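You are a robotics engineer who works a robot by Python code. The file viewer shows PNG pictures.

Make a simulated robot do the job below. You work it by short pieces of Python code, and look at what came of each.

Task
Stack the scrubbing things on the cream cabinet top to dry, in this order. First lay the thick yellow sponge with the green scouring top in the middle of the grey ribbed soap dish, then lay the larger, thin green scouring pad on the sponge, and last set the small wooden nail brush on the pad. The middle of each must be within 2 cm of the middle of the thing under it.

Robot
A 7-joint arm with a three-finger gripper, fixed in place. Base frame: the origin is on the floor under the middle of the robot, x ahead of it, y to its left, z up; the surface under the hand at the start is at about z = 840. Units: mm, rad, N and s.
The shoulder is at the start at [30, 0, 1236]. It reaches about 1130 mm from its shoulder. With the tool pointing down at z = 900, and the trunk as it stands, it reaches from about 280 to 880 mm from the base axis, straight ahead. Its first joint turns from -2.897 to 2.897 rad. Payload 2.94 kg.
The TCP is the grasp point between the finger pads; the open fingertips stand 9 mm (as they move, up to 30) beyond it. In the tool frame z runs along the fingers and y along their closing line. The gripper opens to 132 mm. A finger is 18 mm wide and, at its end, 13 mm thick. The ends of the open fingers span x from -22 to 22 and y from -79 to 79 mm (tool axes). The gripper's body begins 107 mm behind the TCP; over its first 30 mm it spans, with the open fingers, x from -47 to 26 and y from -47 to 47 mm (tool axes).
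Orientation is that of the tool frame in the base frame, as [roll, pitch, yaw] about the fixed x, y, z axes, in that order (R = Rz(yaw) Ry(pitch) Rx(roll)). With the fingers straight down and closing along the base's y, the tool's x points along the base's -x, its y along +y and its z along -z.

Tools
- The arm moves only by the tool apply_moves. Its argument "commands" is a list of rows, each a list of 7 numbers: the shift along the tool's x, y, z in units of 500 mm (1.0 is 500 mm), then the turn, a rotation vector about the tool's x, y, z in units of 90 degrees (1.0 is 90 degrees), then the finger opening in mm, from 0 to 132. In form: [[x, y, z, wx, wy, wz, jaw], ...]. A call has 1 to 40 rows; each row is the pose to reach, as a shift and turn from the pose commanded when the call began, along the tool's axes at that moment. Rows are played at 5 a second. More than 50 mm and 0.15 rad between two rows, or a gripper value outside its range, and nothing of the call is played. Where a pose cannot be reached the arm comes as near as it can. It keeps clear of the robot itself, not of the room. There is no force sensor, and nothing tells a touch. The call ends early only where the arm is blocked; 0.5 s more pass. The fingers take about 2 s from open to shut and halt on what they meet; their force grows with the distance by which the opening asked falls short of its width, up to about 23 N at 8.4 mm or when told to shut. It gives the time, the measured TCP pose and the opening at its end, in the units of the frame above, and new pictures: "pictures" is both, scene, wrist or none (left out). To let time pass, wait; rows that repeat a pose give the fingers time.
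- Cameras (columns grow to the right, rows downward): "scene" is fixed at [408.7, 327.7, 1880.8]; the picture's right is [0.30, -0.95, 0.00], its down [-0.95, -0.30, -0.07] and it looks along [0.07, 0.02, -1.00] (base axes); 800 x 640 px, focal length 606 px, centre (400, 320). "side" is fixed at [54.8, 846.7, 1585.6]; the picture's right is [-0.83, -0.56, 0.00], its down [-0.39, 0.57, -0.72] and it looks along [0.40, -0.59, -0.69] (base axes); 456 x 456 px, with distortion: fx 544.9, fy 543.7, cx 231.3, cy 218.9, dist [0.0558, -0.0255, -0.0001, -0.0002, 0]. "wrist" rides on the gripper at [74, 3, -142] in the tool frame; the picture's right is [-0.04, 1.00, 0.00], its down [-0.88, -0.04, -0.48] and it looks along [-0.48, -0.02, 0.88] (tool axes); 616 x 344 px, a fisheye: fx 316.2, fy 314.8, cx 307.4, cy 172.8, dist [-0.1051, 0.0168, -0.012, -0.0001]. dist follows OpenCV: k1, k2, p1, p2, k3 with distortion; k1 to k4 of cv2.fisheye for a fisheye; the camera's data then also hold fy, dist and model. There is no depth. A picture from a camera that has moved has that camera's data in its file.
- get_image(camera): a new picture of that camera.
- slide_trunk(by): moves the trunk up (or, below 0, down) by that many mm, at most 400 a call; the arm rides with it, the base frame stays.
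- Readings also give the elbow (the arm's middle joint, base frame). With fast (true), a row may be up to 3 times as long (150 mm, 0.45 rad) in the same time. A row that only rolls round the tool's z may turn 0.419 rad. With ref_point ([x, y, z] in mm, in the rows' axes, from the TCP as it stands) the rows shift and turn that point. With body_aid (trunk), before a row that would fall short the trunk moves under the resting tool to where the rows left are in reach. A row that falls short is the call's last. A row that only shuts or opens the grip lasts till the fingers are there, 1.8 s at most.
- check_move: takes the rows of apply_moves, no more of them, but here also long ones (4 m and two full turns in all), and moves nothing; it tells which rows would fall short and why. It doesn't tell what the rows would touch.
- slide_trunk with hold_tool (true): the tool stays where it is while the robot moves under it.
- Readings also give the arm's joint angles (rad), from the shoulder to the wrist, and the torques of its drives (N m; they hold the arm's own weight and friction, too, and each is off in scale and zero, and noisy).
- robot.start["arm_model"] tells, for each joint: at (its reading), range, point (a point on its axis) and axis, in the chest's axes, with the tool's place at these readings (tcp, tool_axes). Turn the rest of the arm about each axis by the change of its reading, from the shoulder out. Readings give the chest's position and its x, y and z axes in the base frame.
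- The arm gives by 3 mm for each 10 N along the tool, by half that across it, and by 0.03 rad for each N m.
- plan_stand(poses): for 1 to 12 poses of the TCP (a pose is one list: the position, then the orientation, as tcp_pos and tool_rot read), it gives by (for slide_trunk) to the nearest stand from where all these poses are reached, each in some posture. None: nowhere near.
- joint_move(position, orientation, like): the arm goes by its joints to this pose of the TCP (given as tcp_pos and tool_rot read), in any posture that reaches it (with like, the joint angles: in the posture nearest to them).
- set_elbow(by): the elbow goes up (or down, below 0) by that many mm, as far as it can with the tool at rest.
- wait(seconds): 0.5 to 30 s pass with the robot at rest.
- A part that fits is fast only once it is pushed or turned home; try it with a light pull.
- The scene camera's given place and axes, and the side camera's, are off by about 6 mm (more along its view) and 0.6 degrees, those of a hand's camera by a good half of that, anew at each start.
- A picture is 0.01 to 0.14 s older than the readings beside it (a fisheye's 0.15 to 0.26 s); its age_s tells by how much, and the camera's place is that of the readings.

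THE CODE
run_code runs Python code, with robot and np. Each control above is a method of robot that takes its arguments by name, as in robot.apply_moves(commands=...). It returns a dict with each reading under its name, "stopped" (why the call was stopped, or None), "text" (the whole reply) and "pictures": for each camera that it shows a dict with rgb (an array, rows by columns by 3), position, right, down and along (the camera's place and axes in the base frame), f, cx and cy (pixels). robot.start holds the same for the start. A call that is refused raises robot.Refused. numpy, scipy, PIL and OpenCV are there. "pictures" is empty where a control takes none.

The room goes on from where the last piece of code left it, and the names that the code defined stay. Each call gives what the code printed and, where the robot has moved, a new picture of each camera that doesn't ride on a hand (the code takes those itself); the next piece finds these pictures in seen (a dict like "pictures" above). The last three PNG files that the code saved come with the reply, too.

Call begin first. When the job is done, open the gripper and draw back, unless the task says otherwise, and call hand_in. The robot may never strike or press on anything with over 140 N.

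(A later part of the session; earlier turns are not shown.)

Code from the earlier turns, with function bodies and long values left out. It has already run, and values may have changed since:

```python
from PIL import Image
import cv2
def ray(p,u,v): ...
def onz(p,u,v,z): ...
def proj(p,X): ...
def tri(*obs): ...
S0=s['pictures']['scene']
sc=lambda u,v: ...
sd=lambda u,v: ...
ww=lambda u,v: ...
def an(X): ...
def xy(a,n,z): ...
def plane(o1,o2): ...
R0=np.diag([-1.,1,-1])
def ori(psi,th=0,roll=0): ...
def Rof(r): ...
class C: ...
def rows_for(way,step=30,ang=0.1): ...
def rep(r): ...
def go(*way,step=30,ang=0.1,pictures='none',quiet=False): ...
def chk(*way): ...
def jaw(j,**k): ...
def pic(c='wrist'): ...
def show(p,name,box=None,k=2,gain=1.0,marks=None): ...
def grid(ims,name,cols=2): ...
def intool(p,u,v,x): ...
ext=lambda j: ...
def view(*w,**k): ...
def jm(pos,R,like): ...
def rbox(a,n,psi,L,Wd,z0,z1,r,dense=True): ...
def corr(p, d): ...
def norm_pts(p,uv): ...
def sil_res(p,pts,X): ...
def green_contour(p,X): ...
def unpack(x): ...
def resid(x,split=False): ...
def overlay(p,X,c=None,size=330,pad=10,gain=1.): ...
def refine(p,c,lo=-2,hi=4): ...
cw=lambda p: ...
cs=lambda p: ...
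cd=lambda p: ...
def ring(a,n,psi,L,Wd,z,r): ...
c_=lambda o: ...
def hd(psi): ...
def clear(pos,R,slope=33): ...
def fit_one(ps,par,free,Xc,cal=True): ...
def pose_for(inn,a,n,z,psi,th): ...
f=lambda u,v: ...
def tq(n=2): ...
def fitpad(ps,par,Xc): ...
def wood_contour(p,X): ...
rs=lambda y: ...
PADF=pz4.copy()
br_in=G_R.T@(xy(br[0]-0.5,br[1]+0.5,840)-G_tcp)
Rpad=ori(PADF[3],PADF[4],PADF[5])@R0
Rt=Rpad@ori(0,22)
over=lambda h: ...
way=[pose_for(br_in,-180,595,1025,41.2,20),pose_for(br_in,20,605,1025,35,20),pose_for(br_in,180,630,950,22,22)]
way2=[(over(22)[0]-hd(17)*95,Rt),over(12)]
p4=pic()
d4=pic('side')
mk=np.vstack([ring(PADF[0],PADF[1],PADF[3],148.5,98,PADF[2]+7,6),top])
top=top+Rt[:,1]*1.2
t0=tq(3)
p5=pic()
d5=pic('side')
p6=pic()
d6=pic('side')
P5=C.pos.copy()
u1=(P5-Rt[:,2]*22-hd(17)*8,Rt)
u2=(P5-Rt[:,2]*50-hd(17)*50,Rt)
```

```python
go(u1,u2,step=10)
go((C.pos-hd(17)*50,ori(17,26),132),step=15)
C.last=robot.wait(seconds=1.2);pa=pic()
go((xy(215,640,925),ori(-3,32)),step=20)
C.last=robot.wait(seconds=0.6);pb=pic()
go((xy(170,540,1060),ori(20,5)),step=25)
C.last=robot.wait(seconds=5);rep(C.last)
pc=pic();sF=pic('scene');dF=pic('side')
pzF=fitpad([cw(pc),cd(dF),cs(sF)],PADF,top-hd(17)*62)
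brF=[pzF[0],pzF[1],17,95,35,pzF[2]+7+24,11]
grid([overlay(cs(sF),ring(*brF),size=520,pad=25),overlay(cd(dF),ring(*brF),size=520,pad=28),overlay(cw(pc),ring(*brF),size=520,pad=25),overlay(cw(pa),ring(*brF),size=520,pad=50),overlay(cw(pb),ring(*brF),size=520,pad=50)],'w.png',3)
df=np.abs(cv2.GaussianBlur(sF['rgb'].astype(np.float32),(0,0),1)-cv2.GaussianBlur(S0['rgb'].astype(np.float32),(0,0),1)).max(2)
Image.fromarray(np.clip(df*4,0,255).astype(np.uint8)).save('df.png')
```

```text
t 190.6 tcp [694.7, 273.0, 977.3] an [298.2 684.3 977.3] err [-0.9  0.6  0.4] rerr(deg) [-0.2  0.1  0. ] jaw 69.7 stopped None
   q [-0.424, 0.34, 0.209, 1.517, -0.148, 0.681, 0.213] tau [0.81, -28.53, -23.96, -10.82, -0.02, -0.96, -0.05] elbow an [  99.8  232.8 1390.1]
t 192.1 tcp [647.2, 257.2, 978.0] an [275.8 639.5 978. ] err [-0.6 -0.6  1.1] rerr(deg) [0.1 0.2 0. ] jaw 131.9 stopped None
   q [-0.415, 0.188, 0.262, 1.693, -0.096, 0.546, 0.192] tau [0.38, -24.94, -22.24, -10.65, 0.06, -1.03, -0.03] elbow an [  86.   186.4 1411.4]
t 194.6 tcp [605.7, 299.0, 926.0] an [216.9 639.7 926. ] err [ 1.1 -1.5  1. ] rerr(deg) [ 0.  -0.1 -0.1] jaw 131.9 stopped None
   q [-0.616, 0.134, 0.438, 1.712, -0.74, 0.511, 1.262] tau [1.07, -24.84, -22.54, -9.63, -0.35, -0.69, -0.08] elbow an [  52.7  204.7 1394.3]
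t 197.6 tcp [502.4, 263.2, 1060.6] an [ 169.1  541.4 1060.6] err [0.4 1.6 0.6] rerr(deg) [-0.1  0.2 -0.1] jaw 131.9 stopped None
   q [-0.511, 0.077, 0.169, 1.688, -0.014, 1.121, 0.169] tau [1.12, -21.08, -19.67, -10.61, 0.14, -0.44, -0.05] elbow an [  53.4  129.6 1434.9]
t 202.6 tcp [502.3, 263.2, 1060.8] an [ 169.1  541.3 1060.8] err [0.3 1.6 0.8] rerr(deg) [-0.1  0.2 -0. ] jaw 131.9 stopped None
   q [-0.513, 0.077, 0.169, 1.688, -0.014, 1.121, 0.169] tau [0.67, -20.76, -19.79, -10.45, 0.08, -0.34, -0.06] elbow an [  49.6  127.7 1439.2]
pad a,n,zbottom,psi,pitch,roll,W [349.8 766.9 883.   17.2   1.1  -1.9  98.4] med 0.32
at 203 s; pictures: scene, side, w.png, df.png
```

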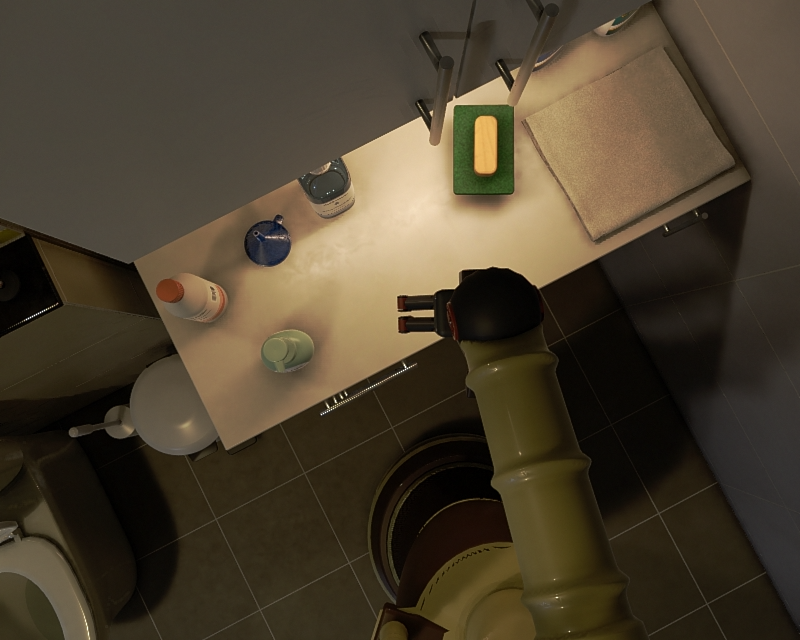

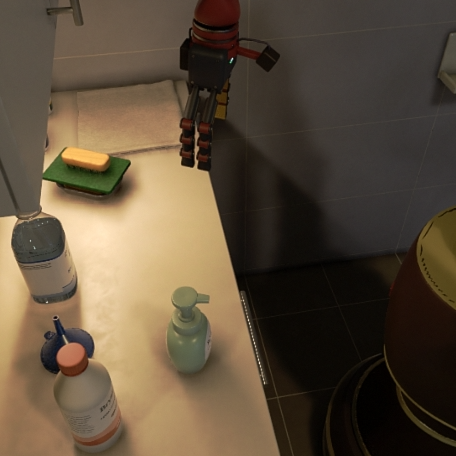

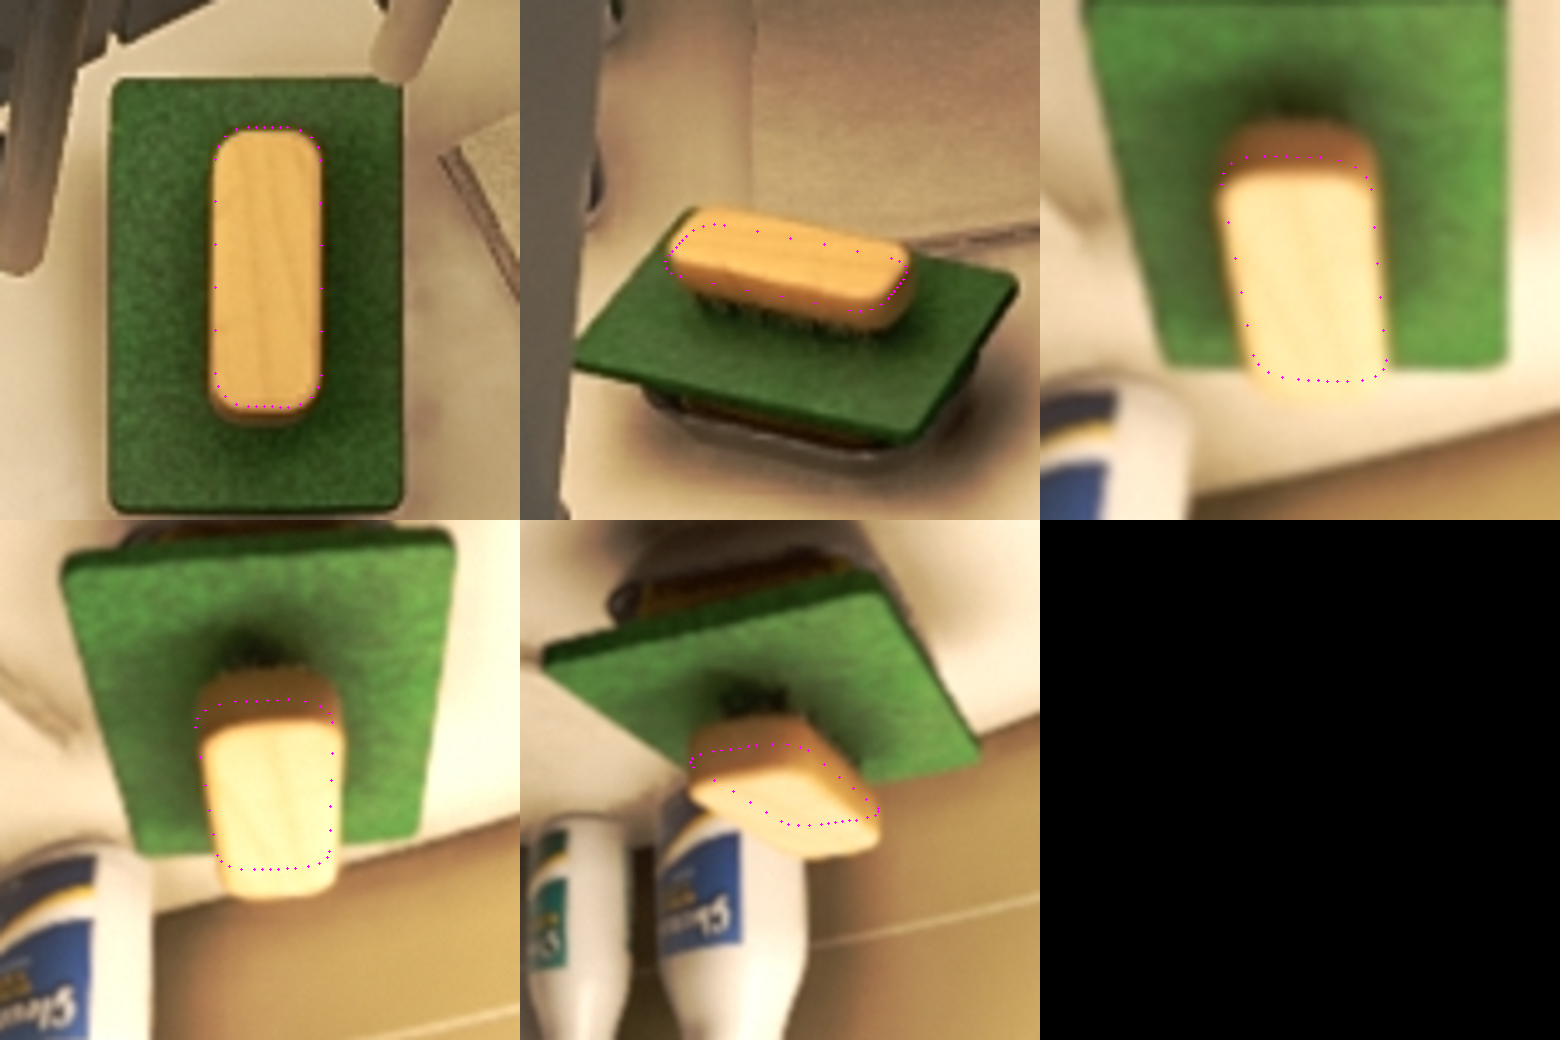

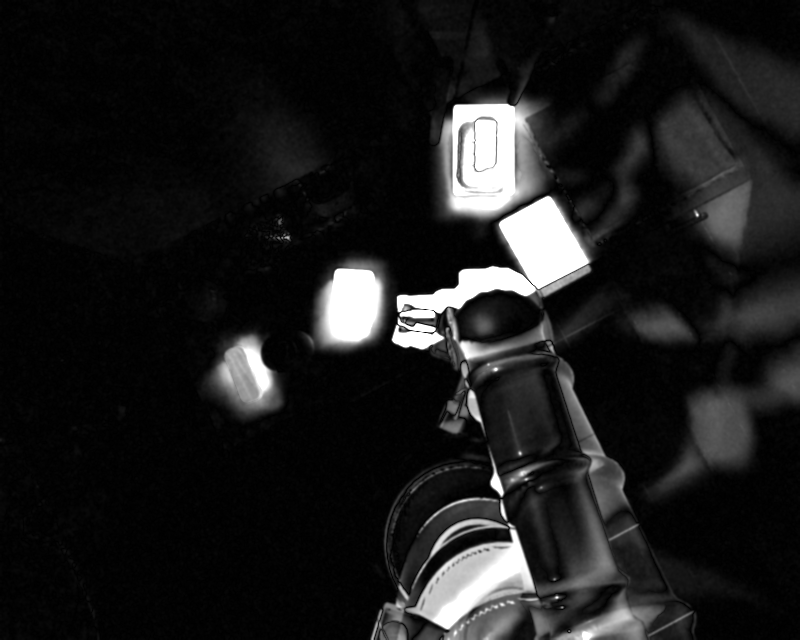

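Request:
hand_in()

```text
Handed in.
```

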